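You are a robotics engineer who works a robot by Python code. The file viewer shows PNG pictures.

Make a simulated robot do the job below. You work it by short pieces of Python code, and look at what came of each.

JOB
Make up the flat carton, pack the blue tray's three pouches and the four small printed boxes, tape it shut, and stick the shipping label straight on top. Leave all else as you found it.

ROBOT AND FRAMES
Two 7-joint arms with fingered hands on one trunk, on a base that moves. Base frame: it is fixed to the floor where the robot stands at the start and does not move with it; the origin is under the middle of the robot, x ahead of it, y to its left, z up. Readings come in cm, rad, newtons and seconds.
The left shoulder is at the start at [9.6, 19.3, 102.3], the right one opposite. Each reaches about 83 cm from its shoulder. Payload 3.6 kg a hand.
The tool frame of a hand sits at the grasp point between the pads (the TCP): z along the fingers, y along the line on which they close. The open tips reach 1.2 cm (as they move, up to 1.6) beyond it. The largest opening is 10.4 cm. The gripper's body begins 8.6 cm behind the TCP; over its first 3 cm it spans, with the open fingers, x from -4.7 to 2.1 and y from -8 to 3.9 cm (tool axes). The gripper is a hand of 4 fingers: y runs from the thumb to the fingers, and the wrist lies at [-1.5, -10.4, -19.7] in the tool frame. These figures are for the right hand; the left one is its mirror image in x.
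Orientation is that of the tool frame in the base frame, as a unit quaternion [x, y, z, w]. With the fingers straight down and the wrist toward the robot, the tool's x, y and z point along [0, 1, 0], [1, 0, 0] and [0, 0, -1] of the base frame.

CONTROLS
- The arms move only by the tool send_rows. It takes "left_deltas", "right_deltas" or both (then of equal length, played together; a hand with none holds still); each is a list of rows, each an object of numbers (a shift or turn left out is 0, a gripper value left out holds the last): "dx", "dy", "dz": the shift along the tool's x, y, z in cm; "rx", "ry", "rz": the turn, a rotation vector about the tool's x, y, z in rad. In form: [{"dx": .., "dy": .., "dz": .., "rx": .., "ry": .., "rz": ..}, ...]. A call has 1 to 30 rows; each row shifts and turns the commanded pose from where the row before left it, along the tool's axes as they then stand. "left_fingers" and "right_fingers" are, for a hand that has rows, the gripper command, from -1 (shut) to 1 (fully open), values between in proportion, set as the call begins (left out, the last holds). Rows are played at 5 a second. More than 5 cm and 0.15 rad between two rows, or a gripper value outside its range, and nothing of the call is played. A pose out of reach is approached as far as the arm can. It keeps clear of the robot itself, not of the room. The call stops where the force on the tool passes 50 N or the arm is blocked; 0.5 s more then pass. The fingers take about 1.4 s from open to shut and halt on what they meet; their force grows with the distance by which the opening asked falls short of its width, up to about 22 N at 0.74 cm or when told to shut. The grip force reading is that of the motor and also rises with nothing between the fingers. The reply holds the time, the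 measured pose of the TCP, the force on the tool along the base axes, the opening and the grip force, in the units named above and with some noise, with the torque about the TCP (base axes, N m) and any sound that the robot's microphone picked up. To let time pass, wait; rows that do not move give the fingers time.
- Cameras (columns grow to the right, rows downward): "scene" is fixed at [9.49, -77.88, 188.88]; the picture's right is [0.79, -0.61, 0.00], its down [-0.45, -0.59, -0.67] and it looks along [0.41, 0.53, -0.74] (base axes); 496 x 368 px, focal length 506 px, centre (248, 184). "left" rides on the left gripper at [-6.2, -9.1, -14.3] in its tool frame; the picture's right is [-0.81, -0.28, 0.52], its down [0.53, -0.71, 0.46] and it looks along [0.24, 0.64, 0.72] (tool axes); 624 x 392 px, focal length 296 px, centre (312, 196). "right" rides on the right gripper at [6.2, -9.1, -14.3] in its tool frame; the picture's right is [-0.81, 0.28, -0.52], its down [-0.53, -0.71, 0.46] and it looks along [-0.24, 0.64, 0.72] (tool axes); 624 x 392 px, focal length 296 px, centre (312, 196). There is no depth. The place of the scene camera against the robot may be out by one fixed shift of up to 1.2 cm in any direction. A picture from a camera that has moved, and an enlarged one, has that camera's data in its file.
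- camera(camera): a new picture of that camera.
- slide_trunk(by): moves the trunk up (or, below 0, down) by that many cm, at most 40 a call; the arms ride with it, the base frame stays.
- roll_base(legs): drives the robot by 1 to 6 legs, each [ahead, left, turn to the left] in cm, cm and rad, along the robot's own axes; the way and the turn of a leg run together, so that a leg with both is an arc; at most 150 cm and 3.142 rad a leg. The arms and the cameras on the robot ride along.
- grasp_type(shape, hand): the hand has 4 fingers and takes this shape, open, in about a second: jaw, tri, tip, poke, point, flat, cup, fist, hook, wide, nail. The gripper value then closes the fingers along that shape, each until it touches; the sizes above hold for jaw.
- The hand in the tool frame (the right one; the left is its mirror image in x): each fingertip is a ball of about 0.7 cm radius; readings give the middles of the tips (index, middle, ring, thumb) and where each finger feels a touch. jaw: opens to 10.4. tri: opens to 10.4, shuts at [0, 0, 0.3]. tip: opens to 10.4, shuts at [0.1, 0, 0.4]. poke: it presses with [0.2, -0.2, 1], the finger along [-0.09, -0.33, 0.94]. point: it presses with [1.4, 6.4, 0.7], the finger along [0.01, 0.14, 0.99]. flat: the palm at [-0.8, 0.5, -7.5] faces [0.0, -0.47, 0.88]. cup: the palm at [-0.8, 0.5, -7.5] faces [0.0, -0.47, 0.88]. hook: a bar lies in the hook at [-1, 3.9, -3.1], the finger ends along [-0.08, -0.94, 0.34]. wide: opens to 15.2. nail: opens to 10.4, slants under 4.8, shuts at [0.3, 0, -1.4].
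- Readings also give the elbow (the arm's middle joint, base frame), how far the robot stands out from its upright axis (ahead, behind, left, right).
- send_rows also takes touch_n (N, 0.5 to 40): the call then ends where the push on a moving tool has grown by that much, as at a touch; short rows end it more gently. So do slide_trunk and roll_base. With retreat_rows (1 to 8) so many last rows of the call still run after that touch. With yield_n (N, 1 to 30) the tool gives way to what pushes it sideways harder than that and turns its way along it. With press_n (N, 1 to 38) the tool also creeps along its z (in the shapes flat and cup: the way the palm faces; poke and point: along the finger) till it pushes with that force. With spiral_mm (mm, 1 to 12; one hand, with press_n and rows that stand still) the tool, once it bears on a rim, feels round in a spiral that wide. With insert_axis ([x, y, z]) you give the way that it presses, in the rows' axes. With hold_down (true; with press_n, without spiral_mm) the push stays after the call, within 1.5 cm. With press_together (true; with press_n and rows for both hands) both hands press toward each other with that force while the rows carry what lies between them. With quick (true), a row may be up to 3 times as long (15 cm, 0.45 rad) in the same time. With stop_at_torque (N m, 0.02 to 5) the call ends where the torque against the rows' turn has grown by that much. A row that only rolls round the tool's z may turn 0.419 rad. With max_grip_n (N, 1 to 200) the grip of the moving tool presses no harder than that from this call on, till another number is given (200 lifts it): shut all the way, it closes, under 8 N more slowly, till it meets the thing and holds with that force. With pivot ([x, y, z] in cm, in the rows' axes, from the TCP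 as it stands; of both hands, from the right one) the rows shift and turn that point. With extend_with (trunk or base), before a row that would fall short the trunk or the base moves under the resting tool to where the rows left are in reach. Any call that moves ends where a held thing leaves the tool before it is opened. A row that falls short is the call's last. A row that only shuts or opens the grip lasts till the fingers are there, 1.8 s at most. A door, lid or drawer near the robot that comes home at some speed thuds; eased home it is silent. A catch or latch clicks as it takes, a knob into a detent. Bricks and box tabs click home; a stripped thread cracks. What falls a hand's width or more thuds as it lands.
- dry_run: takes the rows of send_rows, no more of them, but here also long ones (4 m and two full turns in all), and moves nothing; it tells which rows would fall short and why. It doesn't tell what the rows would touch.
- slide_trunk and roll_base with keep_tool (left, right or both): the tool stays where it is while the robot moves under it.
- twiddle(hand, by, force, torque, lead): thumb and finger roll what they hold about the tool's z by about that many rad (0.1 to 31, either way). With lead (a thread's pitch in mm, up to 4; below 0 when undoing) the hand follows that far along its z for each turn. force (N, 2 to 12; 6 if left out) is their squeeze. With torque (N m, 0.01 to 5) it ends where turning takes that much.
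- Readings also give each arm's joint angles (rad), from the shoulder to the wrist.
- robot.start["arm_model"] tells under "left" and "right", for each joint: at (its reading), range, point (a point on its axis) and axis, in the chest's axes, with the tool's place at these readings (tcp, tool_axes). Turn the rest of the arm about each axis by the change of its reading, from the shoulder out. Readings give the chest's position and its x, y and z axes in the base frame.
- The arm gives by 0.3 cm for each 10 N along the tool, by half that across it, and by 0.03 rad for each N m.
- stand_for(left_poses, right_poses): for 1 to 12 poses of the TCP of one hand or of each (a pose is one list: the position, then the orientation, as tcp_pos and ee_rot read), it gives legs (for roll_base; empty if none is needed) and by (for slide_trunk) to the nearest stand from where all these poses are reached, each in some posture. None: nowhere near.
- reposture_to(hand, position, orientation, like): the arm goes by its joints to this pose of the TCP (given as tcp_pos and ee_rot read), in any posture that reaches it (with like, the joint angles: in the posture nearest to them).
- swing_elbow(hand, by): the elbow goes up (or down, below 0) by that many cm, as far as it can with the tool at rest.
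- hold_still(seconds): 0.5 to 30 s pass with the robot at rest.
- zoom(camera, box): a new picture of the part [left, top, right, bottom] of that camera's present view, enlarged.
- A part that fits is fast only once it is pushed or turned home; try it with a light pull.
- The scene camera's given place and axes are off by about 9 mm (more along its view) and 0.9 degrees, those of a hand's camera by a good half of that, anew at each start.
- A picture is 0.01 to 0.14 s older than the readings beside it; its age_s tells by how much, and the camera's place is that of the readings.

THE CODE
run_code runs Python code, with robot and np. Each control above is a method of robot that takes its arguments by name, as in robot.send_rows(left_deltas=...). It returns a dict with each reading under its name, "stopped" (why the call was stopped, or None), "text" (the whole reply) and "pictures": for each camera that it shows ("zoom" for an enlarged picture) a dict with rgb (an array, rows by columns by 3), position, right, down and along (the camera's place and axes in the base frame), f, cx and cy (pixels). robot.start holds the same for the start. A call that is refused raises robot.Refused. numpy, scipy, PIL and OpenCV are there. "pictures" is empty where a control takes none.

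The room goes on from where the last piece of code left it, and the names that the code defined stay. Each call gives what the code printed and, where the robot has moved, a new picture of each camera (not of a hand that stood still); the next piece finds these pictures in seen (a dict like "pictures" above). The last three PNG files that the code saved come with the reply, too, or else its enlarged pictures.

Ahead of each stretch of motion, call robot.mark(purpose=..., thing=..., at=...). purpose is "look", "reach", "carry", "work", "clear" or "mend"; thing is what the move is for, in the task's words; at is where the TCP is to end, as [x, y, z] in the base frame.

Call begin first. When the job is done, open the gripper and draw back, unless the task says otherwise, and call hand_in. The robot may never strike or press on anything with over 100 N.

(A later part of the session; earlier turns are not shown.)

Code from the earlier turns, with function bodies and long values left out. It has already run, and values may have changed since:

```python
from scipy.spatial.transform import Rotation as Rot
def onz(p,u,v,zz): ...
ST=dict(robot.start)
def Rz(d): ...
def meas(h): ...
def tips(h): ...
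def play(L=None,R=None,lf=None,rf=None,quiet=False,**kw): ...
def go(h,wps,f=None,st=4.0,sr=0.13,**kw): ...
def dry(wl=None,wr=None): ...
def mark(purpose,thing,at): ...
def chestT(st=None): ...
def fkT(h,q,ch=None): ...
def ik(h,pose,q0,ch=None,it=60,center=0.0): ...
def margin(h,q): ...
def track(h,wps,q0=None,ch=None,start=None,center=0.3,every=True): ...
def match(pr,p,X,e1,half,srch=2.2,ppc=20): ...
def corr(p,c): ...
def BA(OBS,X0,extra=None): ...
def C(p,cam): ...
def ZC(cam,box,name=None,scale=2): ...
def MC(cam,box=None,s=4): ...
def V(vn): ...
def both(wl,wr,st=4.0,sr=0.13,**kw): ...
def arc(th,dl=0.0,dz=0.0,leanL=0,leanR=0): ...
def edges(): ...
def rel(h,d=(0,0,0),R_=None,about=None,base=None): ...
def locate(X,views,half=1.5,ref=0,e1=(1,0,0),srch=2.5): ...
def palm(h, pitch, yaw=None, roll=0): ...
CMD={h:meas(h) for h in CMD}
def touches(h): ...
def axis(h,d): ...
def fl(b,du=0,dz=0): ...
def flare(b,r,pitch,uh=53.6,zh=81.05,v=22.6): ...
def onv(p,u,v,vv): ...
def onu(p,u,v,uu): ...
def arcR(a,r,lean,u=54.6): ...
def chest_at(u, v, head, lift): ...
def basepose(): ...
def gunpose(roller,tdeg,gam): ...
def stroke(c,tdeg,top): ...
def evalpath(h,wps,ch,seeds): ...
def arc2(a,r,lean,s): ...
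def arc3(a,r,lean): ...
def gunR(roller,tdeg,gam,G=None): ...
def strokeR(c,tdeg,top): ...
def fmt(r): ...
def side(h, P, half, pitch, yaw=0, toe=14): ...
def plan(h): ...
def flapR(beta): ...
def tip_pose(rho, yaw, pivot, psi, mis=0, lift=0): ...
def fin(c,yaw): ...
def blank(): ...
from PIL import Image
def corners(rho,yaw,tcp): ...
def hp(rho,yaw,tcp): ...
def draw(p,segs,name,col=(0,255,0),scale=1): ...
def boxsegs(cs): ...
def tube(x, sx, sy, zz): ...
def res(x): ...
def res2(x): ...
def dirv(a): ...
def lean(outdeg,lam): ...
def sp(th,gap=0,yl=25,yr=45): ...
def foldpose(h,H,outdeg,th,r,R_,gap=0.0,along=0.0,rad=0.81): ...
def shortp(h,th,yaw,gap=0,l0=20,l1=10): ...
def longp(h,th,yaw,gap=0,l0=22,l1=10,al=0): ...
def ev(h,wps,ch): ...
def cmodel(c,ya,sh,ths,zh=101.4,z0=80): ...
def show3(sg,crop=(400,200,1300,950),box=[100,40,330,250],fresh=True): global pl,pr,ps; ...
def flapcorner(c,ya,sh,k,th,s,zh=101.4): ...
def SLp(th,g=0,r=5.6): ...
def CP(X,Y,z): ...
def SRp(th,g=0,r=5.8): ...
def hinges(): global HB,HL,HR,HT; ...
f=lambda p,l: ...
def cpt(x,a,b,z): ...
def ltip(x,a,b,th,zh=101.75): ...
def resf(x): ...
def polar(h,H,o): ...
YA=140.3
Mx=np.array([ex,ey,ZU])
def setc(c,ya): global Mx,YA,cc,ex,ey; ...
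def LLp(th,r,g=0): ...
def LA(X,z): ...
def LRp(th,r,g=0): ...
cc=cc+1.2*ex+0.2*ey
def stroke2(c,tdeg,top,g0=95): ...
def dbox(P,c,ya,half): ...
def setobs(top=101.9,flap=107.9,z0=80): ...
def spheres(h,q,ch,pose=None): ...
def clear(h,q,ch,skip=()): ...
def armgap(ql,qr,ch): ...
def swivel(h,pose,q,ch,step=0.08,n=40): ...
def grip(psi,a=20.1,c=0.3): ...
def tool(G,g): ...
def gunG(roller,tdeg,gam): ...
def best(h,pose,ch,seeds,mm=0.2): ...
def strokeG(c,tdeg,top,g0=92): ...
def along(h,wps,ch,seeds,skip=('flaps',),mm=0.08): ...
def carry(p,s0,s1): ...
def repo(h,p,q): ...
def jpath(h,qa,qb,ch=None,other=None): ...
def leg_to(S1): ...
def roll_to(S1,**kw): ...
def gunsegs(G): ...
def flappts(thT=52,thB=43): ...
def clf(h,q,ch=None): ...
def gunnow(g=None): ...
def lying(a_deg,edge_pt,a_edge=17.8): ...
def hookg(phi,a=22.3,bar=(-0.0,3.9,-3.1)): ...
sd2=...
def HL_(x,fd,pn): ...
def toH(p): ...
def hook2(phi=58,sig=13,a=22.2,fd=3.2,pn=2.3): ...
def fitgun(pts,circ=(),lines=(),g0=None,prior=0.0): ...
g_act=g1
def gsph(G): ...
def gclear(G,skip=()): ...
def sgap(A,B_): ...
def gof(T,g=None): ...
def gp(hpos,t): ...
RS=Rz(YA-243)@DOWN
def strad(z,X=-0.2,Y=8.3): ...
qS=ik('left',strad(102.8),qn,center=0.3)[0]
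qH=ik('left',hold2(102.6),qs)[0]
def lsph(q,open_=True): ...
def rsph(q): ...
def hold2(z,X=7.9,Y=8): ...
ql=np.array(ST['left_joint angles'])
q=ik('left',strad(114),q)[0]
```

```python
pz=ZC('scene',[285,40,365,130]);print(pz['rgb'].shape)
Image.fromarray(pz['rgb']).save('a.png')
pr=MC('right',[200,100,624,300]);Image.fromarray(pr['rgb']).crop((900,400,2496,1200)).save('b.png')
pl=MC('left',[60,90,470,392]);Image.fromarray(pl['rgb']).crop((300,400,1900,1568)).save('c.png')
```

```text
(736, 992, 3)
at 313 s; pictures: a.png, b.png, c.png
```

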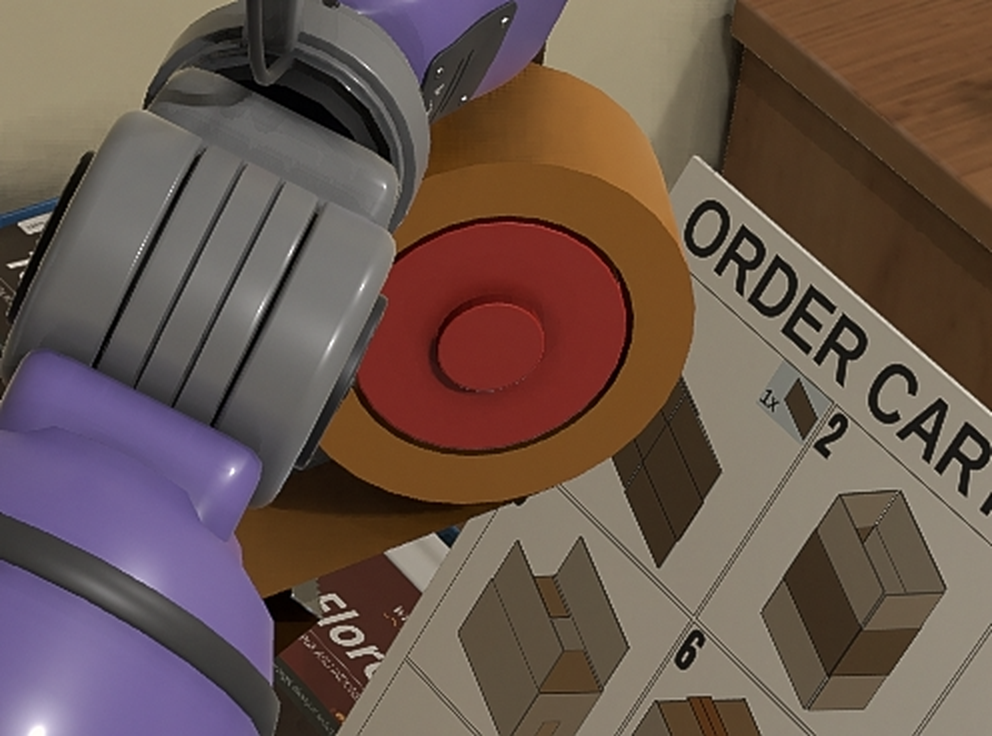

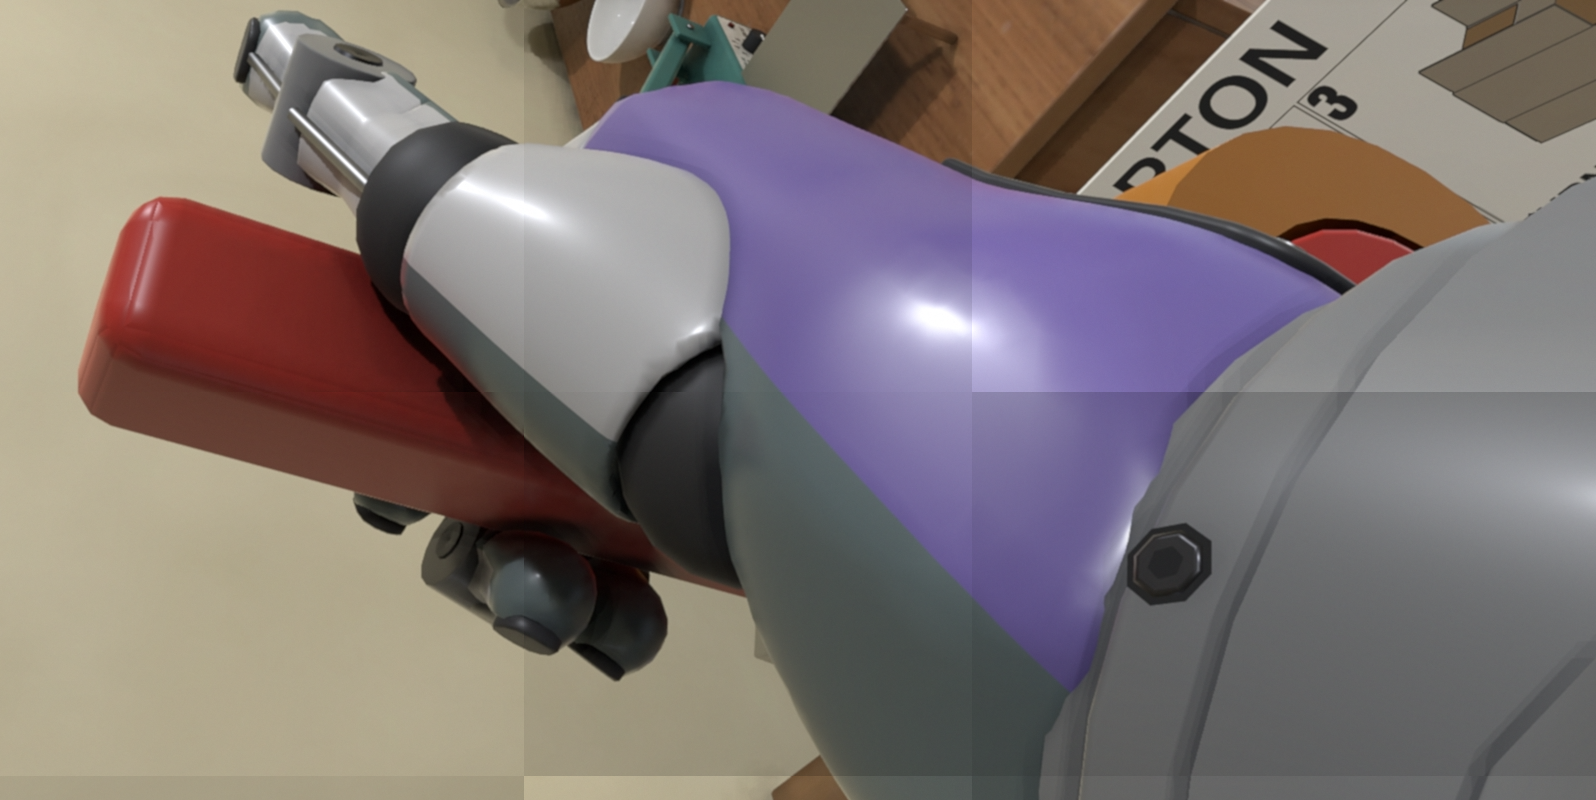

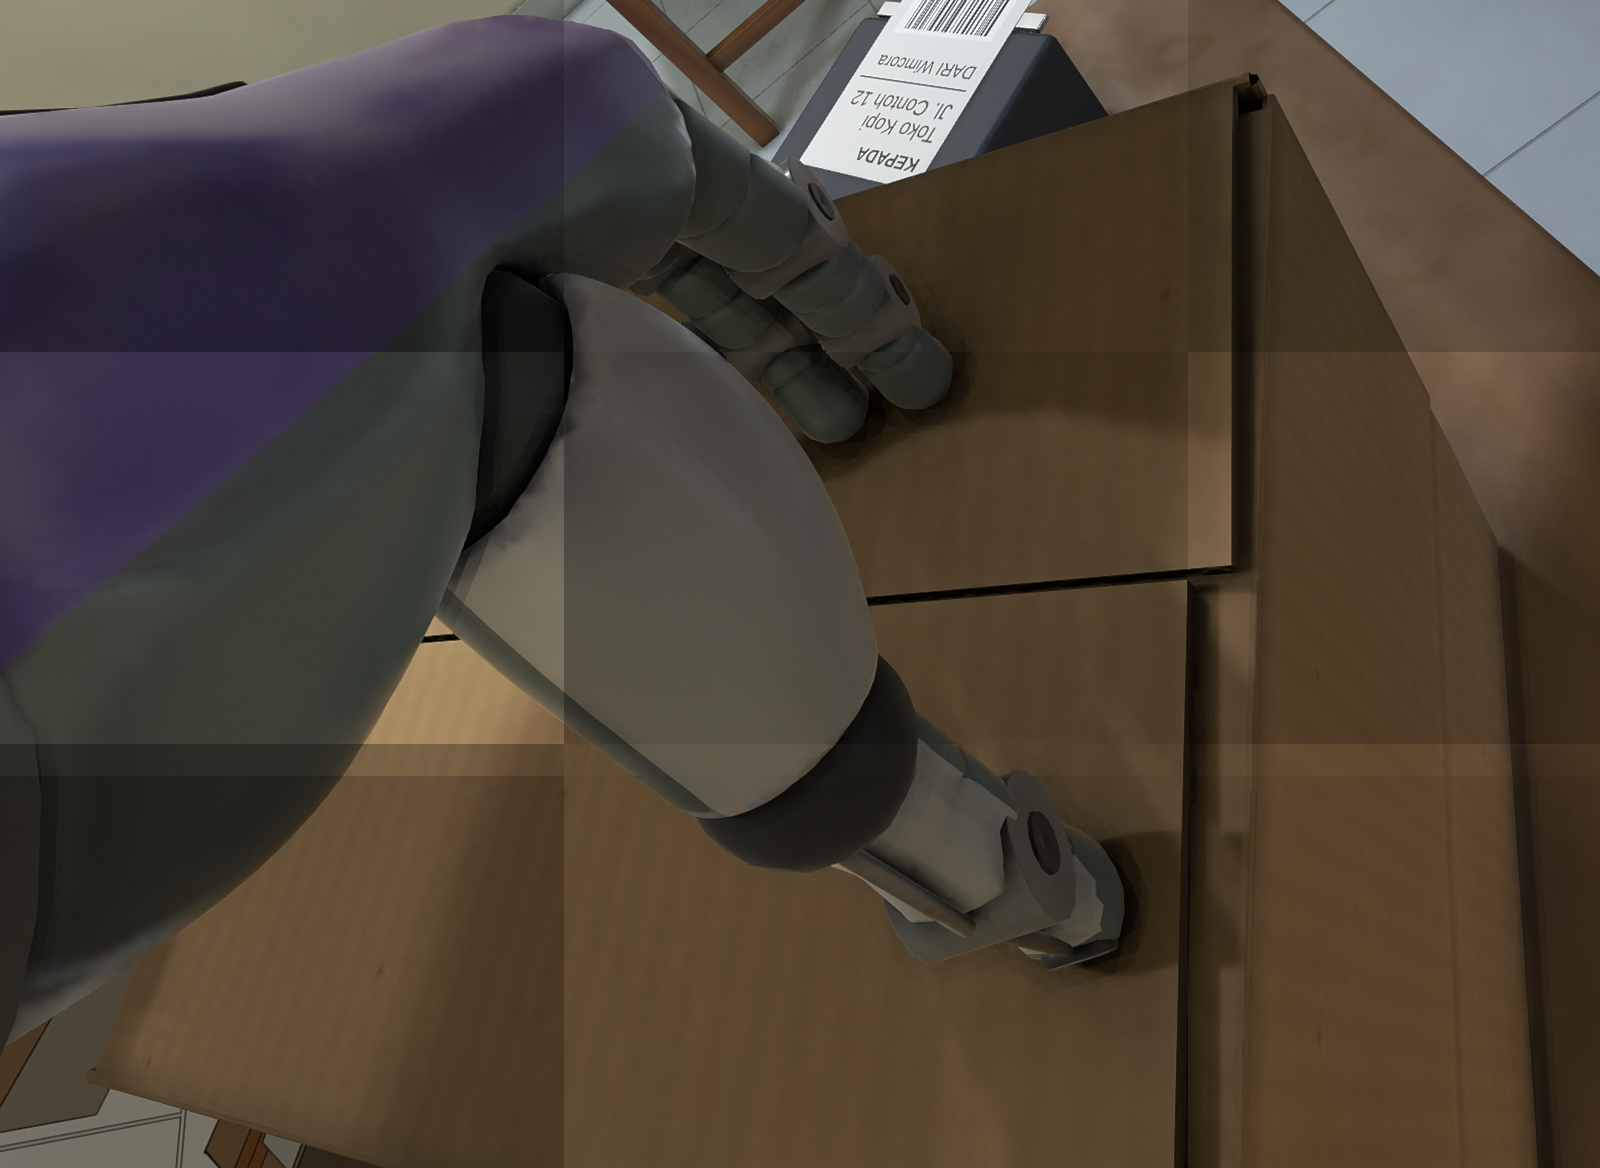

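```python
import inspect
import types
out=[]
for n,f in list(globals().items()):
    if isinstance(f,types.FunctionType):
        try:
            sg=str(inspect.signature(f))
            out.append(n+sg[:140].replace('\n',' '))
        except Exception as e: pass
print('; '.join(out))
```

```text
z(cam, box, name=None); zs(cam, box, name, scale=2); ray(p, u, v); onz(p, u, v, zz); tri(*obs); proj(p, X); Z(cam, box, name=None, scale=2); mosaic(cam='scene', box=None, s=4); topview(p, zz, xr, yr, ppc=10, name=None, grid=5); chest(st=None); fk(hand, q, ch=None); B(u, v=None, w=None); Tb(X); unit(a); Rx(d); Ry(d); Rz(d); ori(zv, yv); meas(h); pose7(p); interp(a, b, t); cost(a, b, st, sr); dens(start, wps, st=4.0, sr=0.13); dens2(wl, wr, st=4.0, sr=0.13); rows(start, ps); upd(r); tips(h); rep(r, hs=('left', 'right')); play(L=None, R=None, lf=None, rf=None, quiet=False, **kw); go(h, wps, f=None, st=4.0, sr=0.13, **kw); dry(wl=None, wr=None); mark(purpose, thing, at); paddle(fdir, pnorm); at(pt, R_, local); rod(a, t); chestT(st=None); fkT(h, q, ch=None); logR(R_); ik(h, pose, q0, ch=None, it=60, center=0.0); margin(h, q); postures(h, pose, ch=None, n=60, show=True); track(h, wps, q0=None, ch=None, start=None, center=0.3, every=True); onT(p, u, v, zz); topT(p, zz, xr, yr, ppc=10, name=None, grid=5); best(h, pose, ch, seeds, mm=0.2); pad(h, pitch, lean); TT(p); patch(p, X, half, ppc=16, e1=(1, 0, 0), e2=(0, 1, 0)); least_squares(fun, x0, jac='2-point', bounds=(-inf, inf), method='trf', ftol=1e-08, xtol=1e-08, gtol=1e-08, x_scale=None, loss='linear', f_scale=1.0, dif; onplane(p, u, v, P0, n); match(pr, p, X, e1, half, srch=2.2, ppc=20); corr(p, c); BA(OBS, X0, extra=None); C(p, cam); ZC(cam, box, name=None, scale=2); MC(cam, box=None, s=4); V(vn); both(wl, wr, st=4.0, sr=0.13, **kw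); arc(th, dl=0.0, dz=0.0, leanL=0, leanR=0); edges(); rel(h, d=(0, 0, 0), R_=None, about=None, base=None); locate(X, views, half=1.5, ref=0, e1=(1, 0, 0), srch=2.5); palm(h, pitch, yaw=None, roll=0); touches(h); axis(h, d); fl(b, du=0, dz=0); flare(b, r, pitch, uh=53.6, zh=81.05, v=22.6); onv(p, u, v, vv); onu(p, u, v, uu); arcR(a, r, lean, u=54.6); chest_at(u, v, head, lift); basepose(); gunpose(roller, tdeg, gam); stroke(c, tdeg, top); evalpath(h, wps, ch, seeds); arc2(a, r, lean, s); arc3(a, r, lean); gunR(roller, tdeg, gam, G=None); strokeR(c, tdeg, top); fmt(r); side(h, P, half, pitch, yaw=0, toe=14); plan(h); flapR(beta); tip_pose(rho, yaw, pivot, psi, mis=0, lift=0); fin(c, yaw); blank(); corners(rho, yaw, tcp); hp(rho, yaw, tcp); draw(p, segs, name, col=(0, 255, 0), scale=1); boxsegs(cs); tube(x, sx, sy, zz); res(x); res2(x); dirv(a); lean(outdeg, lam); foldpose(h, H, outdeg, th, r, R_, gap=0.0, along=0.0, rad=0.81); sp(th, gap=0, yl=25, yr=45); shortp(h, th, yaw, gap=0, l0=20, l1=10); longp(h, th, yaw, gap=0, l0=22, l1=10, al=0); ev(h, wps, ch); hinges(); SLp(th, g=0, r=5.6); SRp(th, g=0, r=5.8); cmodel(c, ya, sh, ths, zh=101.4, z0=80); show3(sg, crop=(400, 200, 1300, 950), box=[100, 40, 330, 250], fresh=True); LLp(th, r, g=0); LRp(th, r, g=0); flapcorner(c, ya, sh, k, th, s, zh=101.4); f(p, l); CP(X, Y, z); cpt(x, a, b, z); ltip(x, a, b, th, zh=101.75); resf(x); polar(h, H, o); setc(c, ya); LA(X, z); stroke2(c, tdeg, top, g0=95); dbox(P, c, ya, half); setobs(top=101.9, flap=107.9, z0=80); spheres(h, q, ch, pose=None); clear(h, q, ch, skip=()); armgap(ql, qr, ch); swivel(h, pose, q, ch, step=0.08, n=40); grip(psi, a=20.1, c=0.3); tool(G, g); gunG(roller, tdeg, gam); strokeG(c, tdeg, top, g0=92); along(h, wps, ch, seeds, skip=('flaps',), mm=0.08); carry(p, s0, s1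); repo(h, p, q); jpath(h, qa, qb, ch=None, other=None); leg_to(S1); roll_to(S1, **kw); gunsegs(G); flappts(thT=52, thB=43); clf(h, q, ch=None); gunnow(g=None); lying(a_deg, edge_pt, a_edge=17.8); hookg(phi, a=22.3, bar=(-0.0, 3.9, -3.1)); HL_(x, fd, pn); toH(p); hook2(phi=58, sig=13, a=22.2, fd=3.2, pn=2.3); fitgun(pts, circ=(), lines=(), g0=None, prior=0.0); gsph(G); gclear(G, skip=()); sgap(A, B_); gof(T, g=None); gp(hpos, t); strad(z, X=-0.2, Y=8.3); hold2(z, X=7.9, Y=8); lsph(q, open_=True); rsph(q); src(n)
at 313 s; pictures: none, as the robot has not moved
```

```python
ps=MC('scene',[100,20,400,260]);pr=MC('right');pl=MC('left')
print(ps['rgb'].shape,pr['rgb'].shape,pl['rgb'].shape)
sg=gunsegs(gunnow())+cmodel(cc,YA,0,[None,None,90,90],101.4)
draw(ps,sg,'a.png');Image.open('a.png').crop((400,80,1600,1040)).save('a.png')
draw(pr,sg,'b.png');Image.open('b.png').resize((1248,784)).save('b.png')
draw(pl,sg,'c.png');Image.open('c.png').resize((1248,784)).save('c.png')
```

```text
(1472, 1984, 3) (1568, 2496, 3) (1568, 2496, 3)
at 313 s; pictures: a.png, b.png, c.png
```

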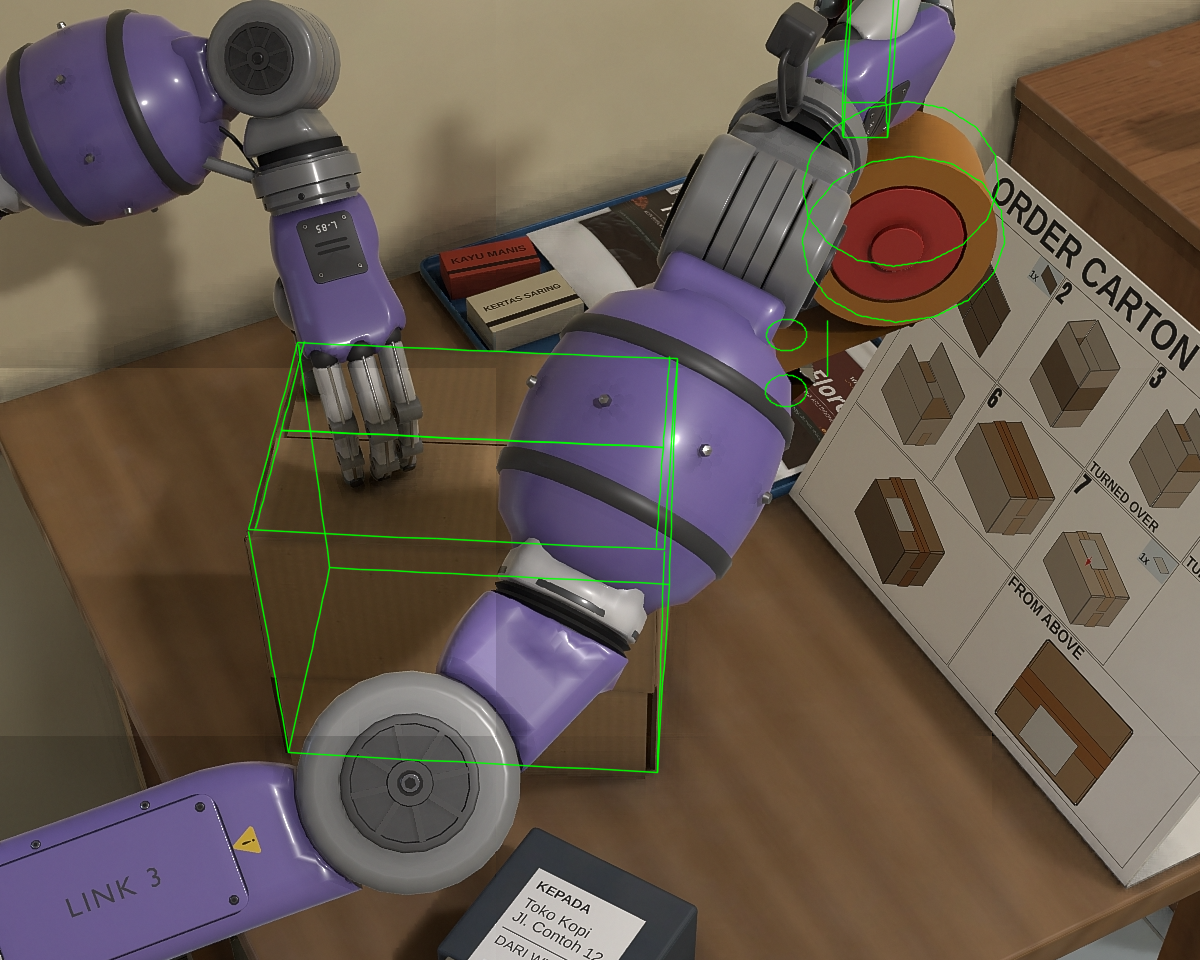

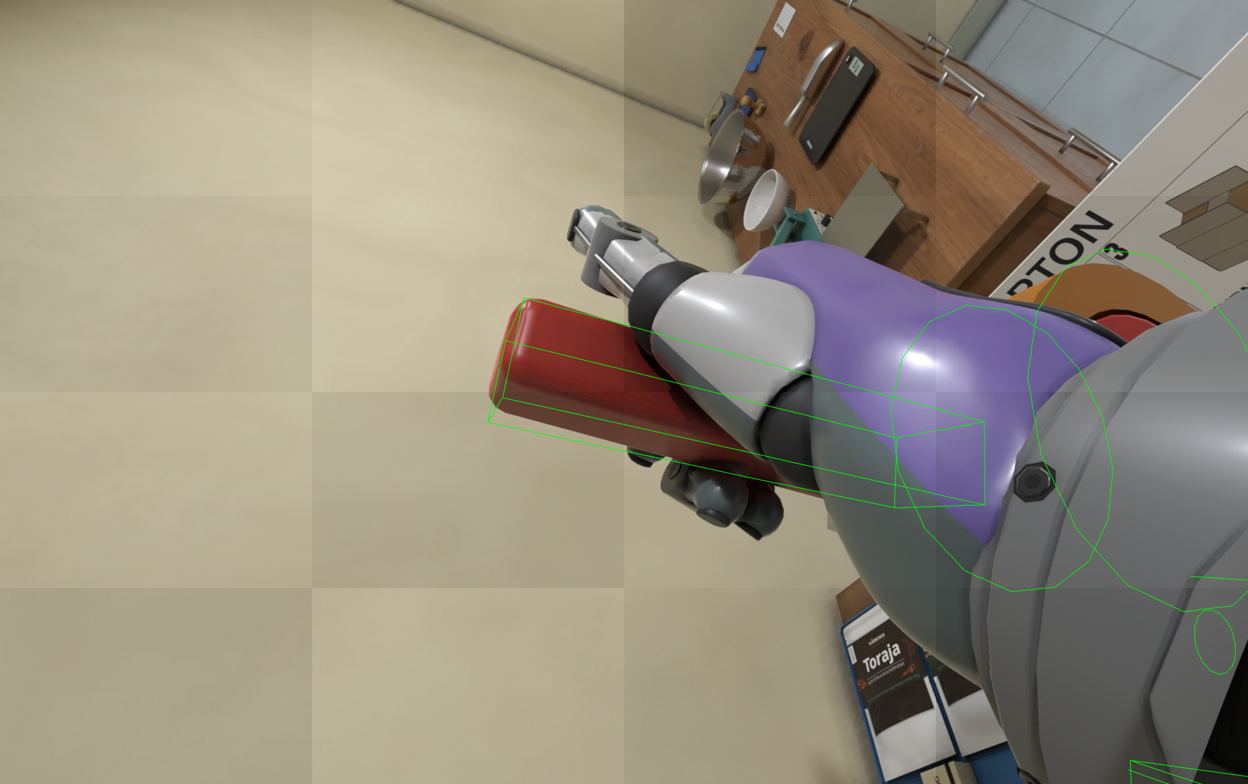

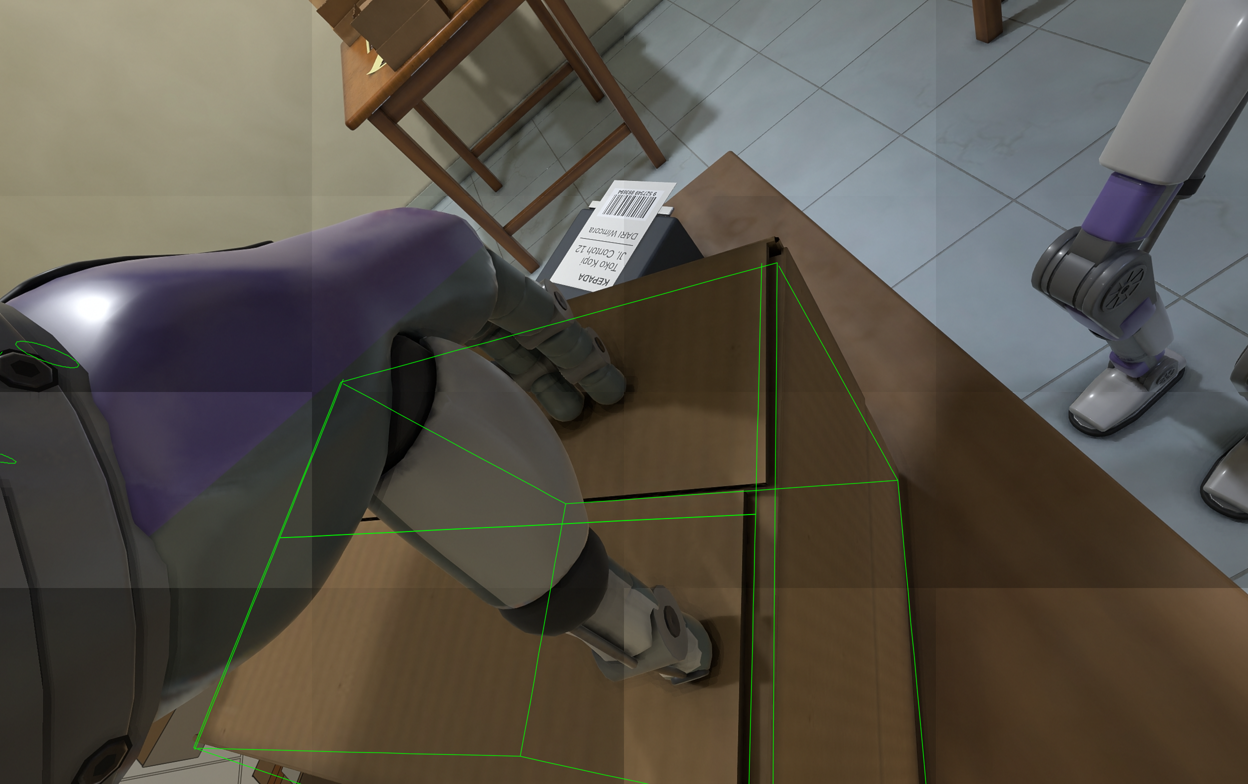

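```python
o=np.array([900,400])
pts=[(pz,(492,335),(10.5,5.95,-2.55))]
circ=[(pz,[(694,315),(520,164),(470,503),(640,215),(620,450),(330,460)],(10.5,5.95,-2.55,5.4)),
      (pz,[(633,325),(505,216),(480,455),(356,385)],(10.5,5.95,-2.55,3.7)),
      (pr,[np.array(x)+o for x in[(1168,205),(1235,145),(1290,127),(1400,158),(1485,220)]],(10.5,5.95,-2.55,5.4)),
      (pr,[np.array(x)+o for x in[(1280,235),(1335,218),(1418,245)]],(10.5,5.95,-2.55,3.7))]
pts+=[(pr,np.array((135,275))+o,(29.4,3.6,-1.65))]
g1=fitgun(pts,circ,prior=0.5)
print(g1[0],Rot.from_matrix(g1[1]).as_euler('xyz',degrees=True));G=gunnow(g1);print(G[0],Mx@G[1])
sg=gunsegs(G);draw(pz,sg,'a.png');draw(pr,sg,'b.png');Image.open('b.png').crop((900,400,2496,1400)).save('b.png')
```

```text
shift [-0.14 -0.17 -0.09] rot [ 7.5 -1.6  2.1] res [-0.01  0.07  0.06 -0.02  0.07  0.15  0.04  0.42  0.02  0.06  0.03  0.02  0.05  0.03  0.14  0.02  0.08  0.02  0.09  0.24  0.16  0.02 -0.07 -0.08
 -0.05]
[24.78  1.95  4.59] [15.29  8.76 16.02]
[ 74.48   1.57 112.04] [[ 0.03  0.13  0.99]
 [ 0.   -0.99  0.13]
 [ 1.   -0.   -0.03]]
at 313 s; pictures: a.png, b.png
```

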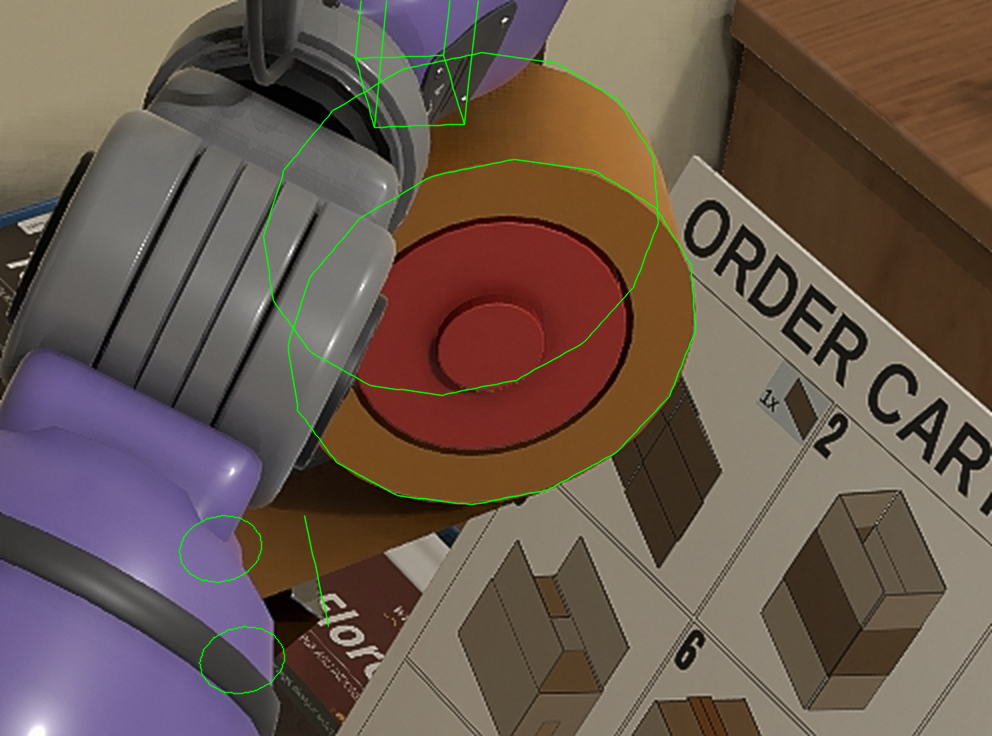

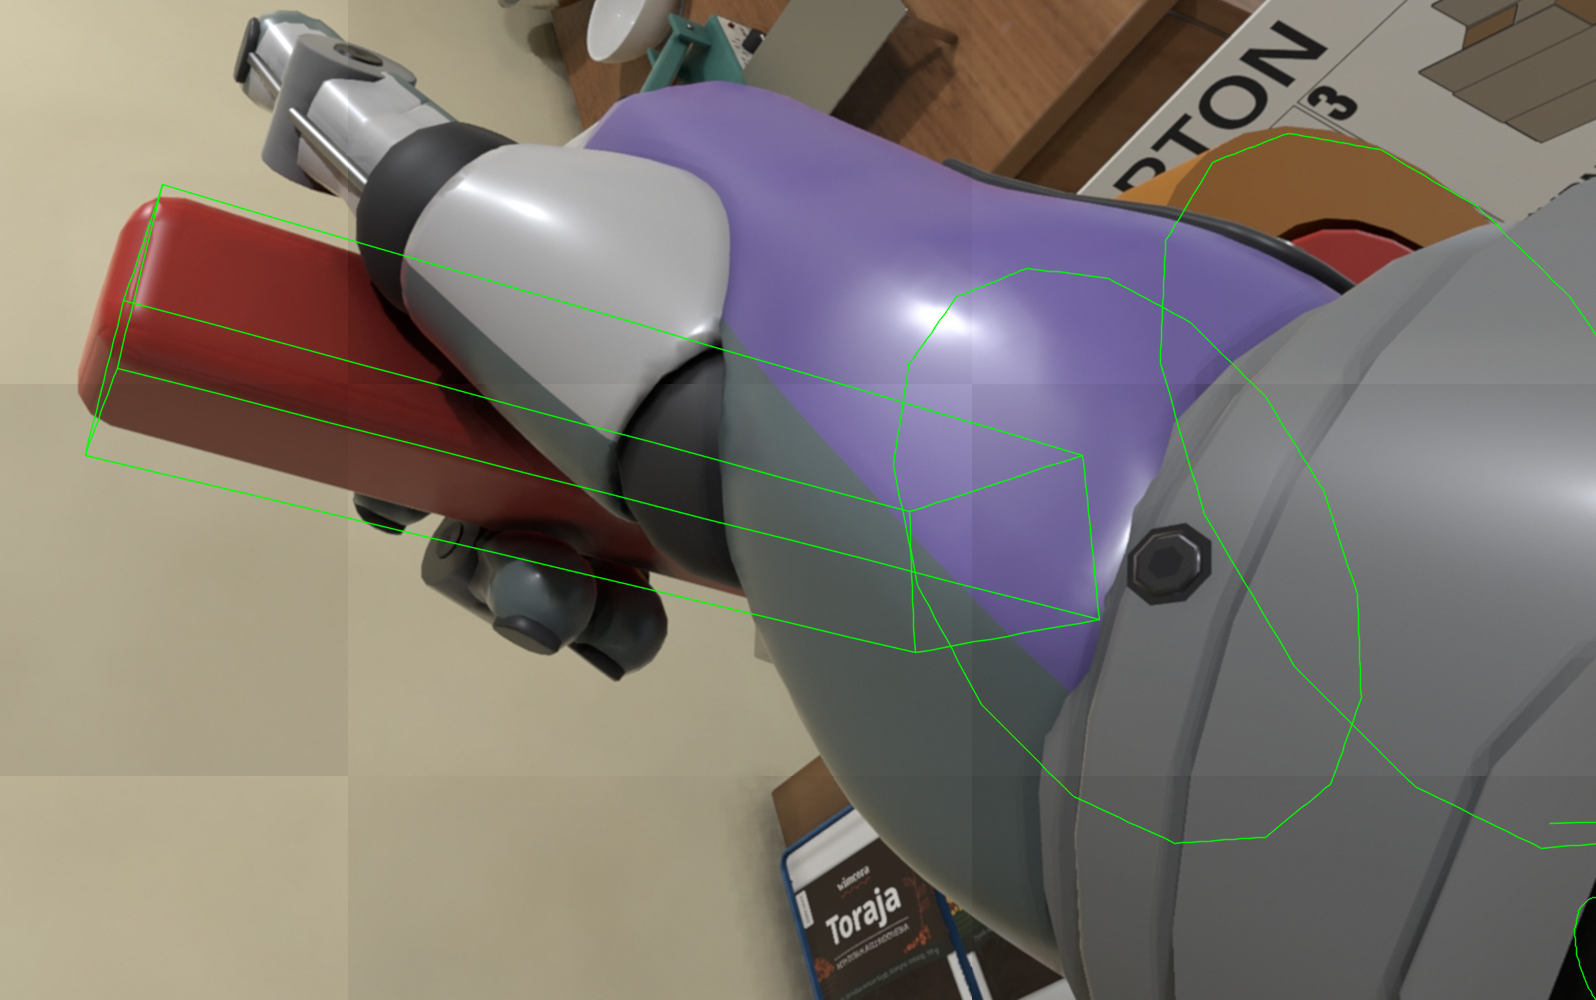

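```python
circ2=circ+[(pz,[(560,66),(610,91),(646,133)],(10.5,5.95,2.5,5.4))]*2
g1=fitgun(pts,circ2,prior=0.5)
print(g1[0],Rot.from_matrix(g1[1]).as_euler('xyz',degrees=True));G=gunnow(g1);print(G[0],Mx@G[1])
sg=gunsegs(G);draw(pz,sg,'a.png')
def loc(P): return np.r_[(Mx@(np.array(P)-cc))].round(2)
for n,uv in [('seam near',(1510,975)),('seam',(1168,1001)),('seam far',(725,1040)),('near-left(X-) corner',(1555,478)),('far X+ corner',(390,1475))]:
    print(n,loc(onz(pl,*uv,101.9)))
for n,uv in [('seam a',(285,437)),('seam b',(500,446)),('corner X-',(246,538)),('corner X+',(303,350))]:
    print(n,loc(onz(ps,uv[0]+400,uv[1]+80,101.9)))
Image.fromarray(pl['rgb']).crop((300,400,1900,1568)).save('b.png')
Image.fromarray(ps['rgb']).crop((600,380,1100,880)).resize((1250,1250),Image.LANCZOS).save('c.png')
```

```text
shift [-0.15 -0.13 -0.04] rot [ 6.7 -1.5  2.1] res [-0.02  0.06  0.07 -0.03  0.09  0.15  0.02  0.4   0.01  0.09  0.02  0.02  0.07  0.03  0.16  0.03  0.07  0.03  0.11  0.25  0.16  0.01  0.06  0.02
  0.02  0.06  0.02  0.02 -0.08 -0.06 -0.02]
[24.78  1.84  4.53] [16.08  8.38 16.11]
[ 74.58   1.7  112.03] [[ 0.03  0.12  0.99]
 [ 0.   -0.99  0.12]
 [ 1.   -0.   -0.03]]
seam near [ -0.72  12.33 101.9 ]
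seam [ -0.71   6.34 101.9 ]
seam far [ -0.56  -5.7  101.9 ]
near-left(X-) corner [ -9.8   12.93 101.9 ]
far X+ corner [  8.62 -12.34 101.9 ]
seam a [ -0.83  11.88 101.9 ]
seam b [ -0.76  -1.96 101.9 ]
corner X- [-10.12  12.66 101.9 ]
corner X+ [  7.89  12.18 101.9 ]
at 313 s; pictures: a.png, b.png, c.png
```

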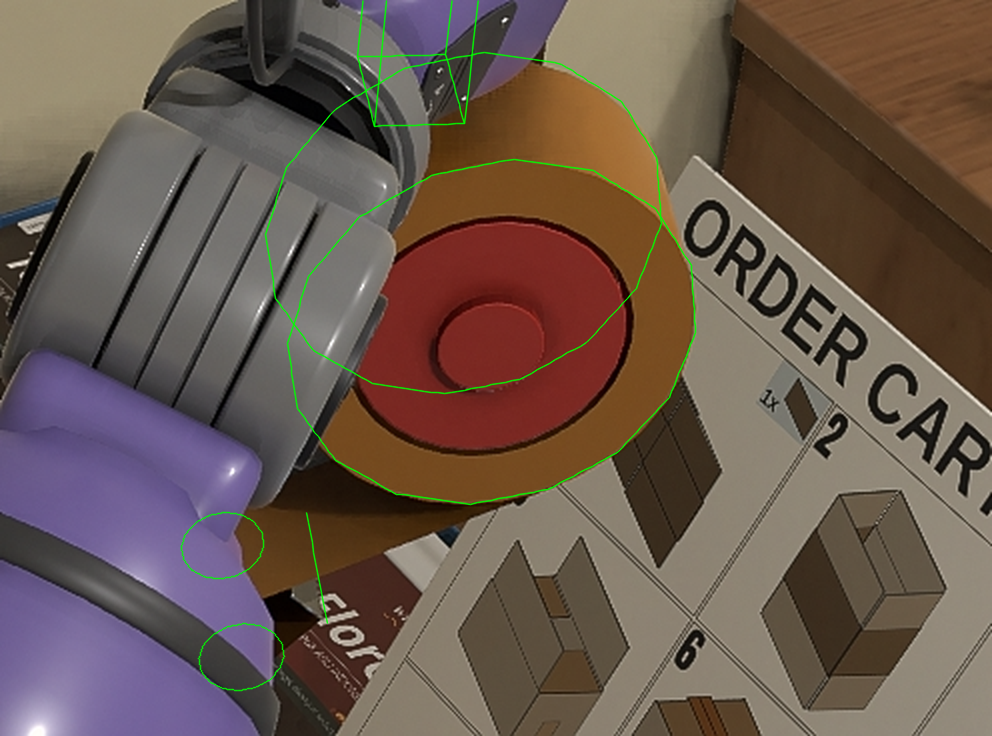

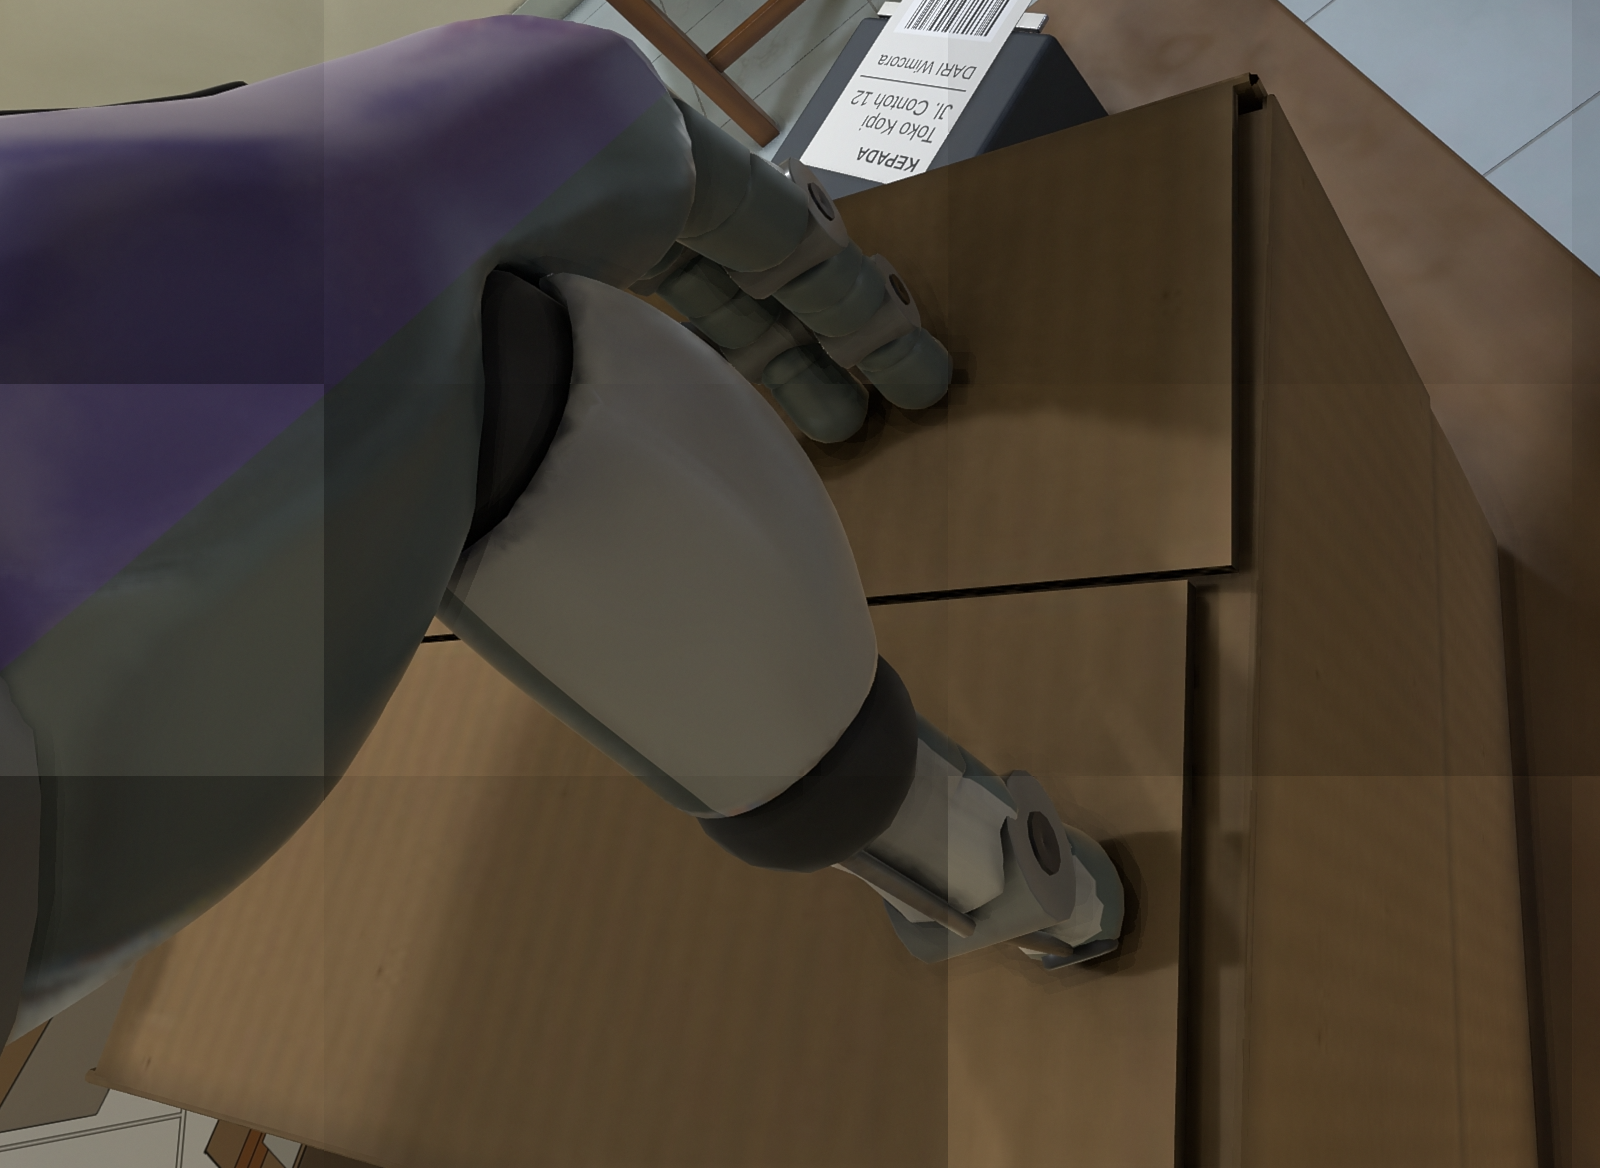

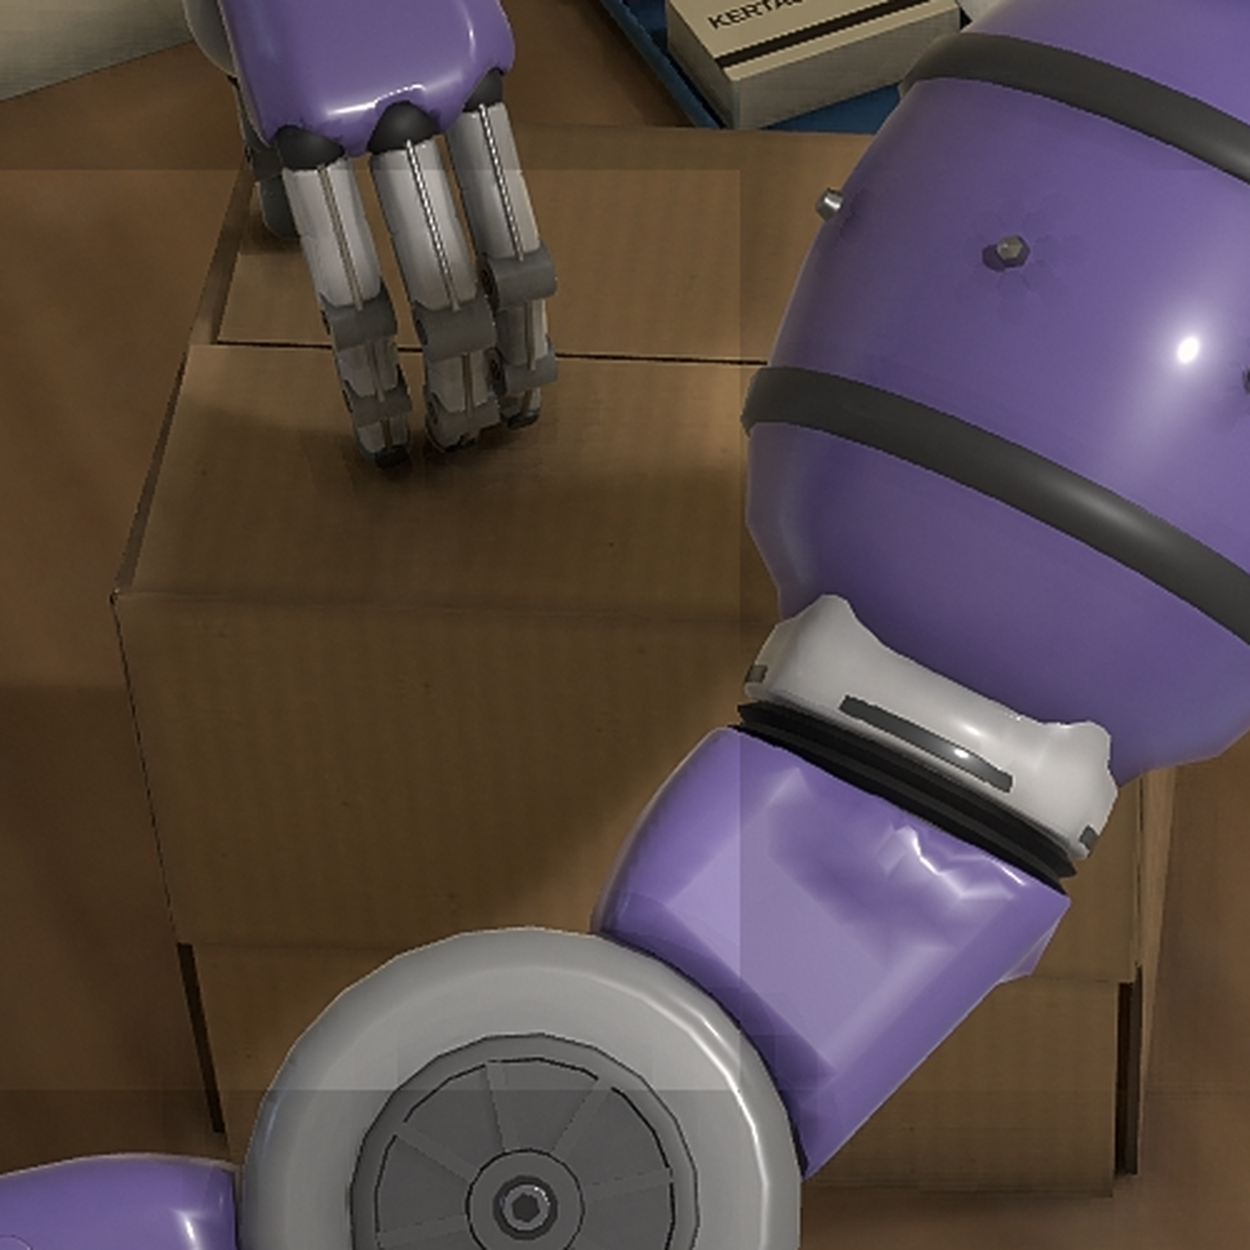

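```python
g_act=g1
for n,uv in [('wall top a',(1575,495)),('wall top b',(1556,980)),('wall top c',(1550,1300)),('flapX- end a',(1535,490)),('flapX- end b',(1531,966)),('flapX+ a',(1488,981)),('flapX+ b',(1476,1560))]:
    print(n,loc(onz(pl,*uv,101.7 if 'wall' in n else 101.95)))
setc(CP(-0.7,-0.1,0)[:2],YA-0.3);setobs(101.9,None)
print(cc,YA,'roller now',loc(gunnow()[0]));print('RS',Mx@RS);print('left tips',[loc(t) for t in tips('left')] if tips('left') is not None else None)
TOP=101.95
def TS(Y,h,gam,X=0): return tool(gunG(CP(X,Y,TOP+h),YA,gam),g_act)
W=[TS(-16.5,-5,92),TS(-14.2,-5,92),TS(-14.2,0,90),TS(-13,1.2,88),TS(-7,1.2,88),TS(-4,1.2,85),TS(0,1.2,80),TS(6,1.2,68),TS(13,1.2,50),TS(14.2,-6.5,42),TS(14.2,-6.5,62)]
ql=np.array(ST['left_joint angles']);q=np.array(ST['right_joint angles']);a=CMD['right']
for w in W:
    q=track('right',[w],q0=q,start=a,every=False);a=w
    print(q.round(2),'m %.2f'%margin('right',q),clear('right',q,chestT()),'gap L',sgap(lsph(ql),rsph(q)),'gun',gclear(gof(w)))
r=dry(None,W)
```

```text
wall top a [ -9.47  13.22 101.7 ]
wall top b [ -0.67  12.93 101.7 ]
wall top c [  3.48  12.87 101.7 ]
flapX- end a [ -9.61  12.59 101.95]
flapX- end b [ -0.81  12.66 101.95]
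flapX+ a [ -0.63  12.02 101.95]
flapX+ b [  6.32  12.12 101.95]
[61.07 14.94  0.  ] 147.380563927061 roller now [ -3.87 -18.51 112.03]
RS [[ 0.46 -0.89  0.  ]
 [-0.89 -0.46  0.  ]
 [ 0.    0.   -1.  ]]
left tips [array([ -3.99,   6.9 , 102.66]), array([ -3.52,   5.17, 102.69]), array([ -3.01,   3.6 , 103.14]), array([  4.34,  10.51, 102.65])]
[ 1.67  0.33 -0.63  1.13  0.84 -0.45  1.88] m 0.73 (13.6, 'carton', 11) gap L 19.0 gun (2.1, 'carton')
[ 1.58  0.27 -0.49  1.24  0.7  -0.56  1.9 ] m 0.67 (13.1, 'label', 4) gap L 17.2 gun (-0.2, 'carton')
[ 1.65  0.19 -0.39  1.25  0.65 -0.68  1.83] m 0.60 (14.3, 'label', 4) gap L 16.4 gun (-0.2, 'carton')
[ 1.63  0.16 -0.36  1.33  0.58 -0.73  1.84] m 0.56 (13.7, 'label', 4) gap L 15.1 gun (-0.1, 'carton')
[ 1.54  0.07 -0.34  1.55  0.39 -0.87  1.95] m 0.47 (11.3, 'label', 4) gap L 9.2 gun (-0.1, 'carton')
[ 1.49  0.03 -0.38  1.67  0.28 -0.93  1.99] m 0.43 (10.4, 'label', 4) gap L 6.3 gun (-0.1, 'carton')
[ 1.44 -0.01 -0.47  1.81  0.13 -0.99  2.04] m 0.39 (9.9, 'label', 4) gap L 2.4 gun (-0.1, 'carton')
[ 1.39 -0.07 -0.71  1.97 -0.15 -1.07  2.09] m 0.33 (10.2, 'label', 4) gap L -3.5 gun (-0.1, 'carton')
[ 1.37 -0.17 -1.07  2.02 -0.51 -1.15  2.07] m 0.23 (12.0, 'carton', 7) gap L -2.5 gun (-0.1, 'carton')
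[ 1.08 -0.14 -1.2   1.95 -0.85 -0.92  2.08] m 0.26 (10.6, 'table', 4) gap L -3.6 gun (-0.4, 'carton')
[ 1.12 -0.16 -0.99  2.02 -0.57 -1.01  2.14] m 0.24 (10.8, 'table', 4) gap L -3.2 gun (-2.0, 'carton')
right hand would fall short: row 9, 10, 11 (row 9: the arm would meet the other arm; short by 1.9 cm and 0.035 rad; the last pose is in reach with the trunk moved by -5.0 cm; with extend_with the robot looks for a place from which the rows are in reach)
right fingertips at the last pose, as now bent (base frame): [[47.0, 21.6, 118.9], [45.4, 20.9, 116.7], [46.5, 20.9, 115.3], [48.8, 18.5, 124.1]]
at 313 s; pictures: scene
```

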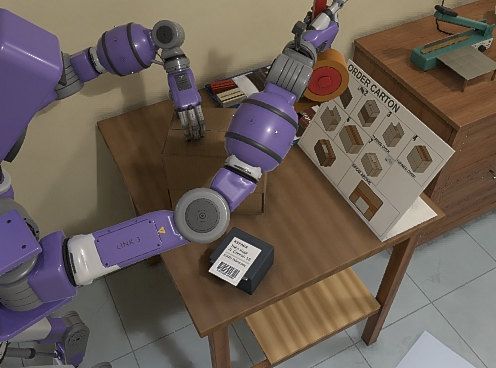

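```python
mark('work','square the carton under the held flaps',meas('left')[0])
CMD['left']=meas('left')
w=rel('left',R_=Rz(3.8))
r=go('left',[w],sr=0.035,press_n=18,hold_down=True)
pl=MC('left',[150,100,470,392]);Image.fromarray(pl['rgb']).crop((900,400,1900,1568)).save('b.png')
print([loc(t) for t in tips('left')])
```

```text
t 314.1 stopped: None
  left p [ 53.99  19.8  102.9 ] err [-0.14  0.21 -0.19] 0.8deg F [-1.2   1.12 16.7 ] M [-0.27  0.12 -0.27] gap 8.12 grip 0.7 
      q [ 1.93  0.5  -1.09  1.18  1.89 -1.6  -1.07] elbow [ 29.75  39.24 113.73]
  > left_still pressing with: 18
  > left_touch: [[-1.1, 4.93, 1.16], [0.76, 4.9, 1.24], -, [-0.1, -5.33, 1.1]]
  > right_touch: [[0.81, 0.48, -3.1], [-0.96, 0.23, -3.21], [-2.56, 0.62, -3.48], [2.95, 0.65, -6.42]]
  > left joints allow a turn about the tool's z of: [0.698, -4.189]
  > stops so far: 1
[array([ -3.96,   6.99, 102.46]), array([ -3.29,   5.28, 102.54]), array([ -2.66,   3.67, 102.97]), array([  4.47,  10.67, 102.57])]
at 314 s; pictures: scene, left, b.png
```

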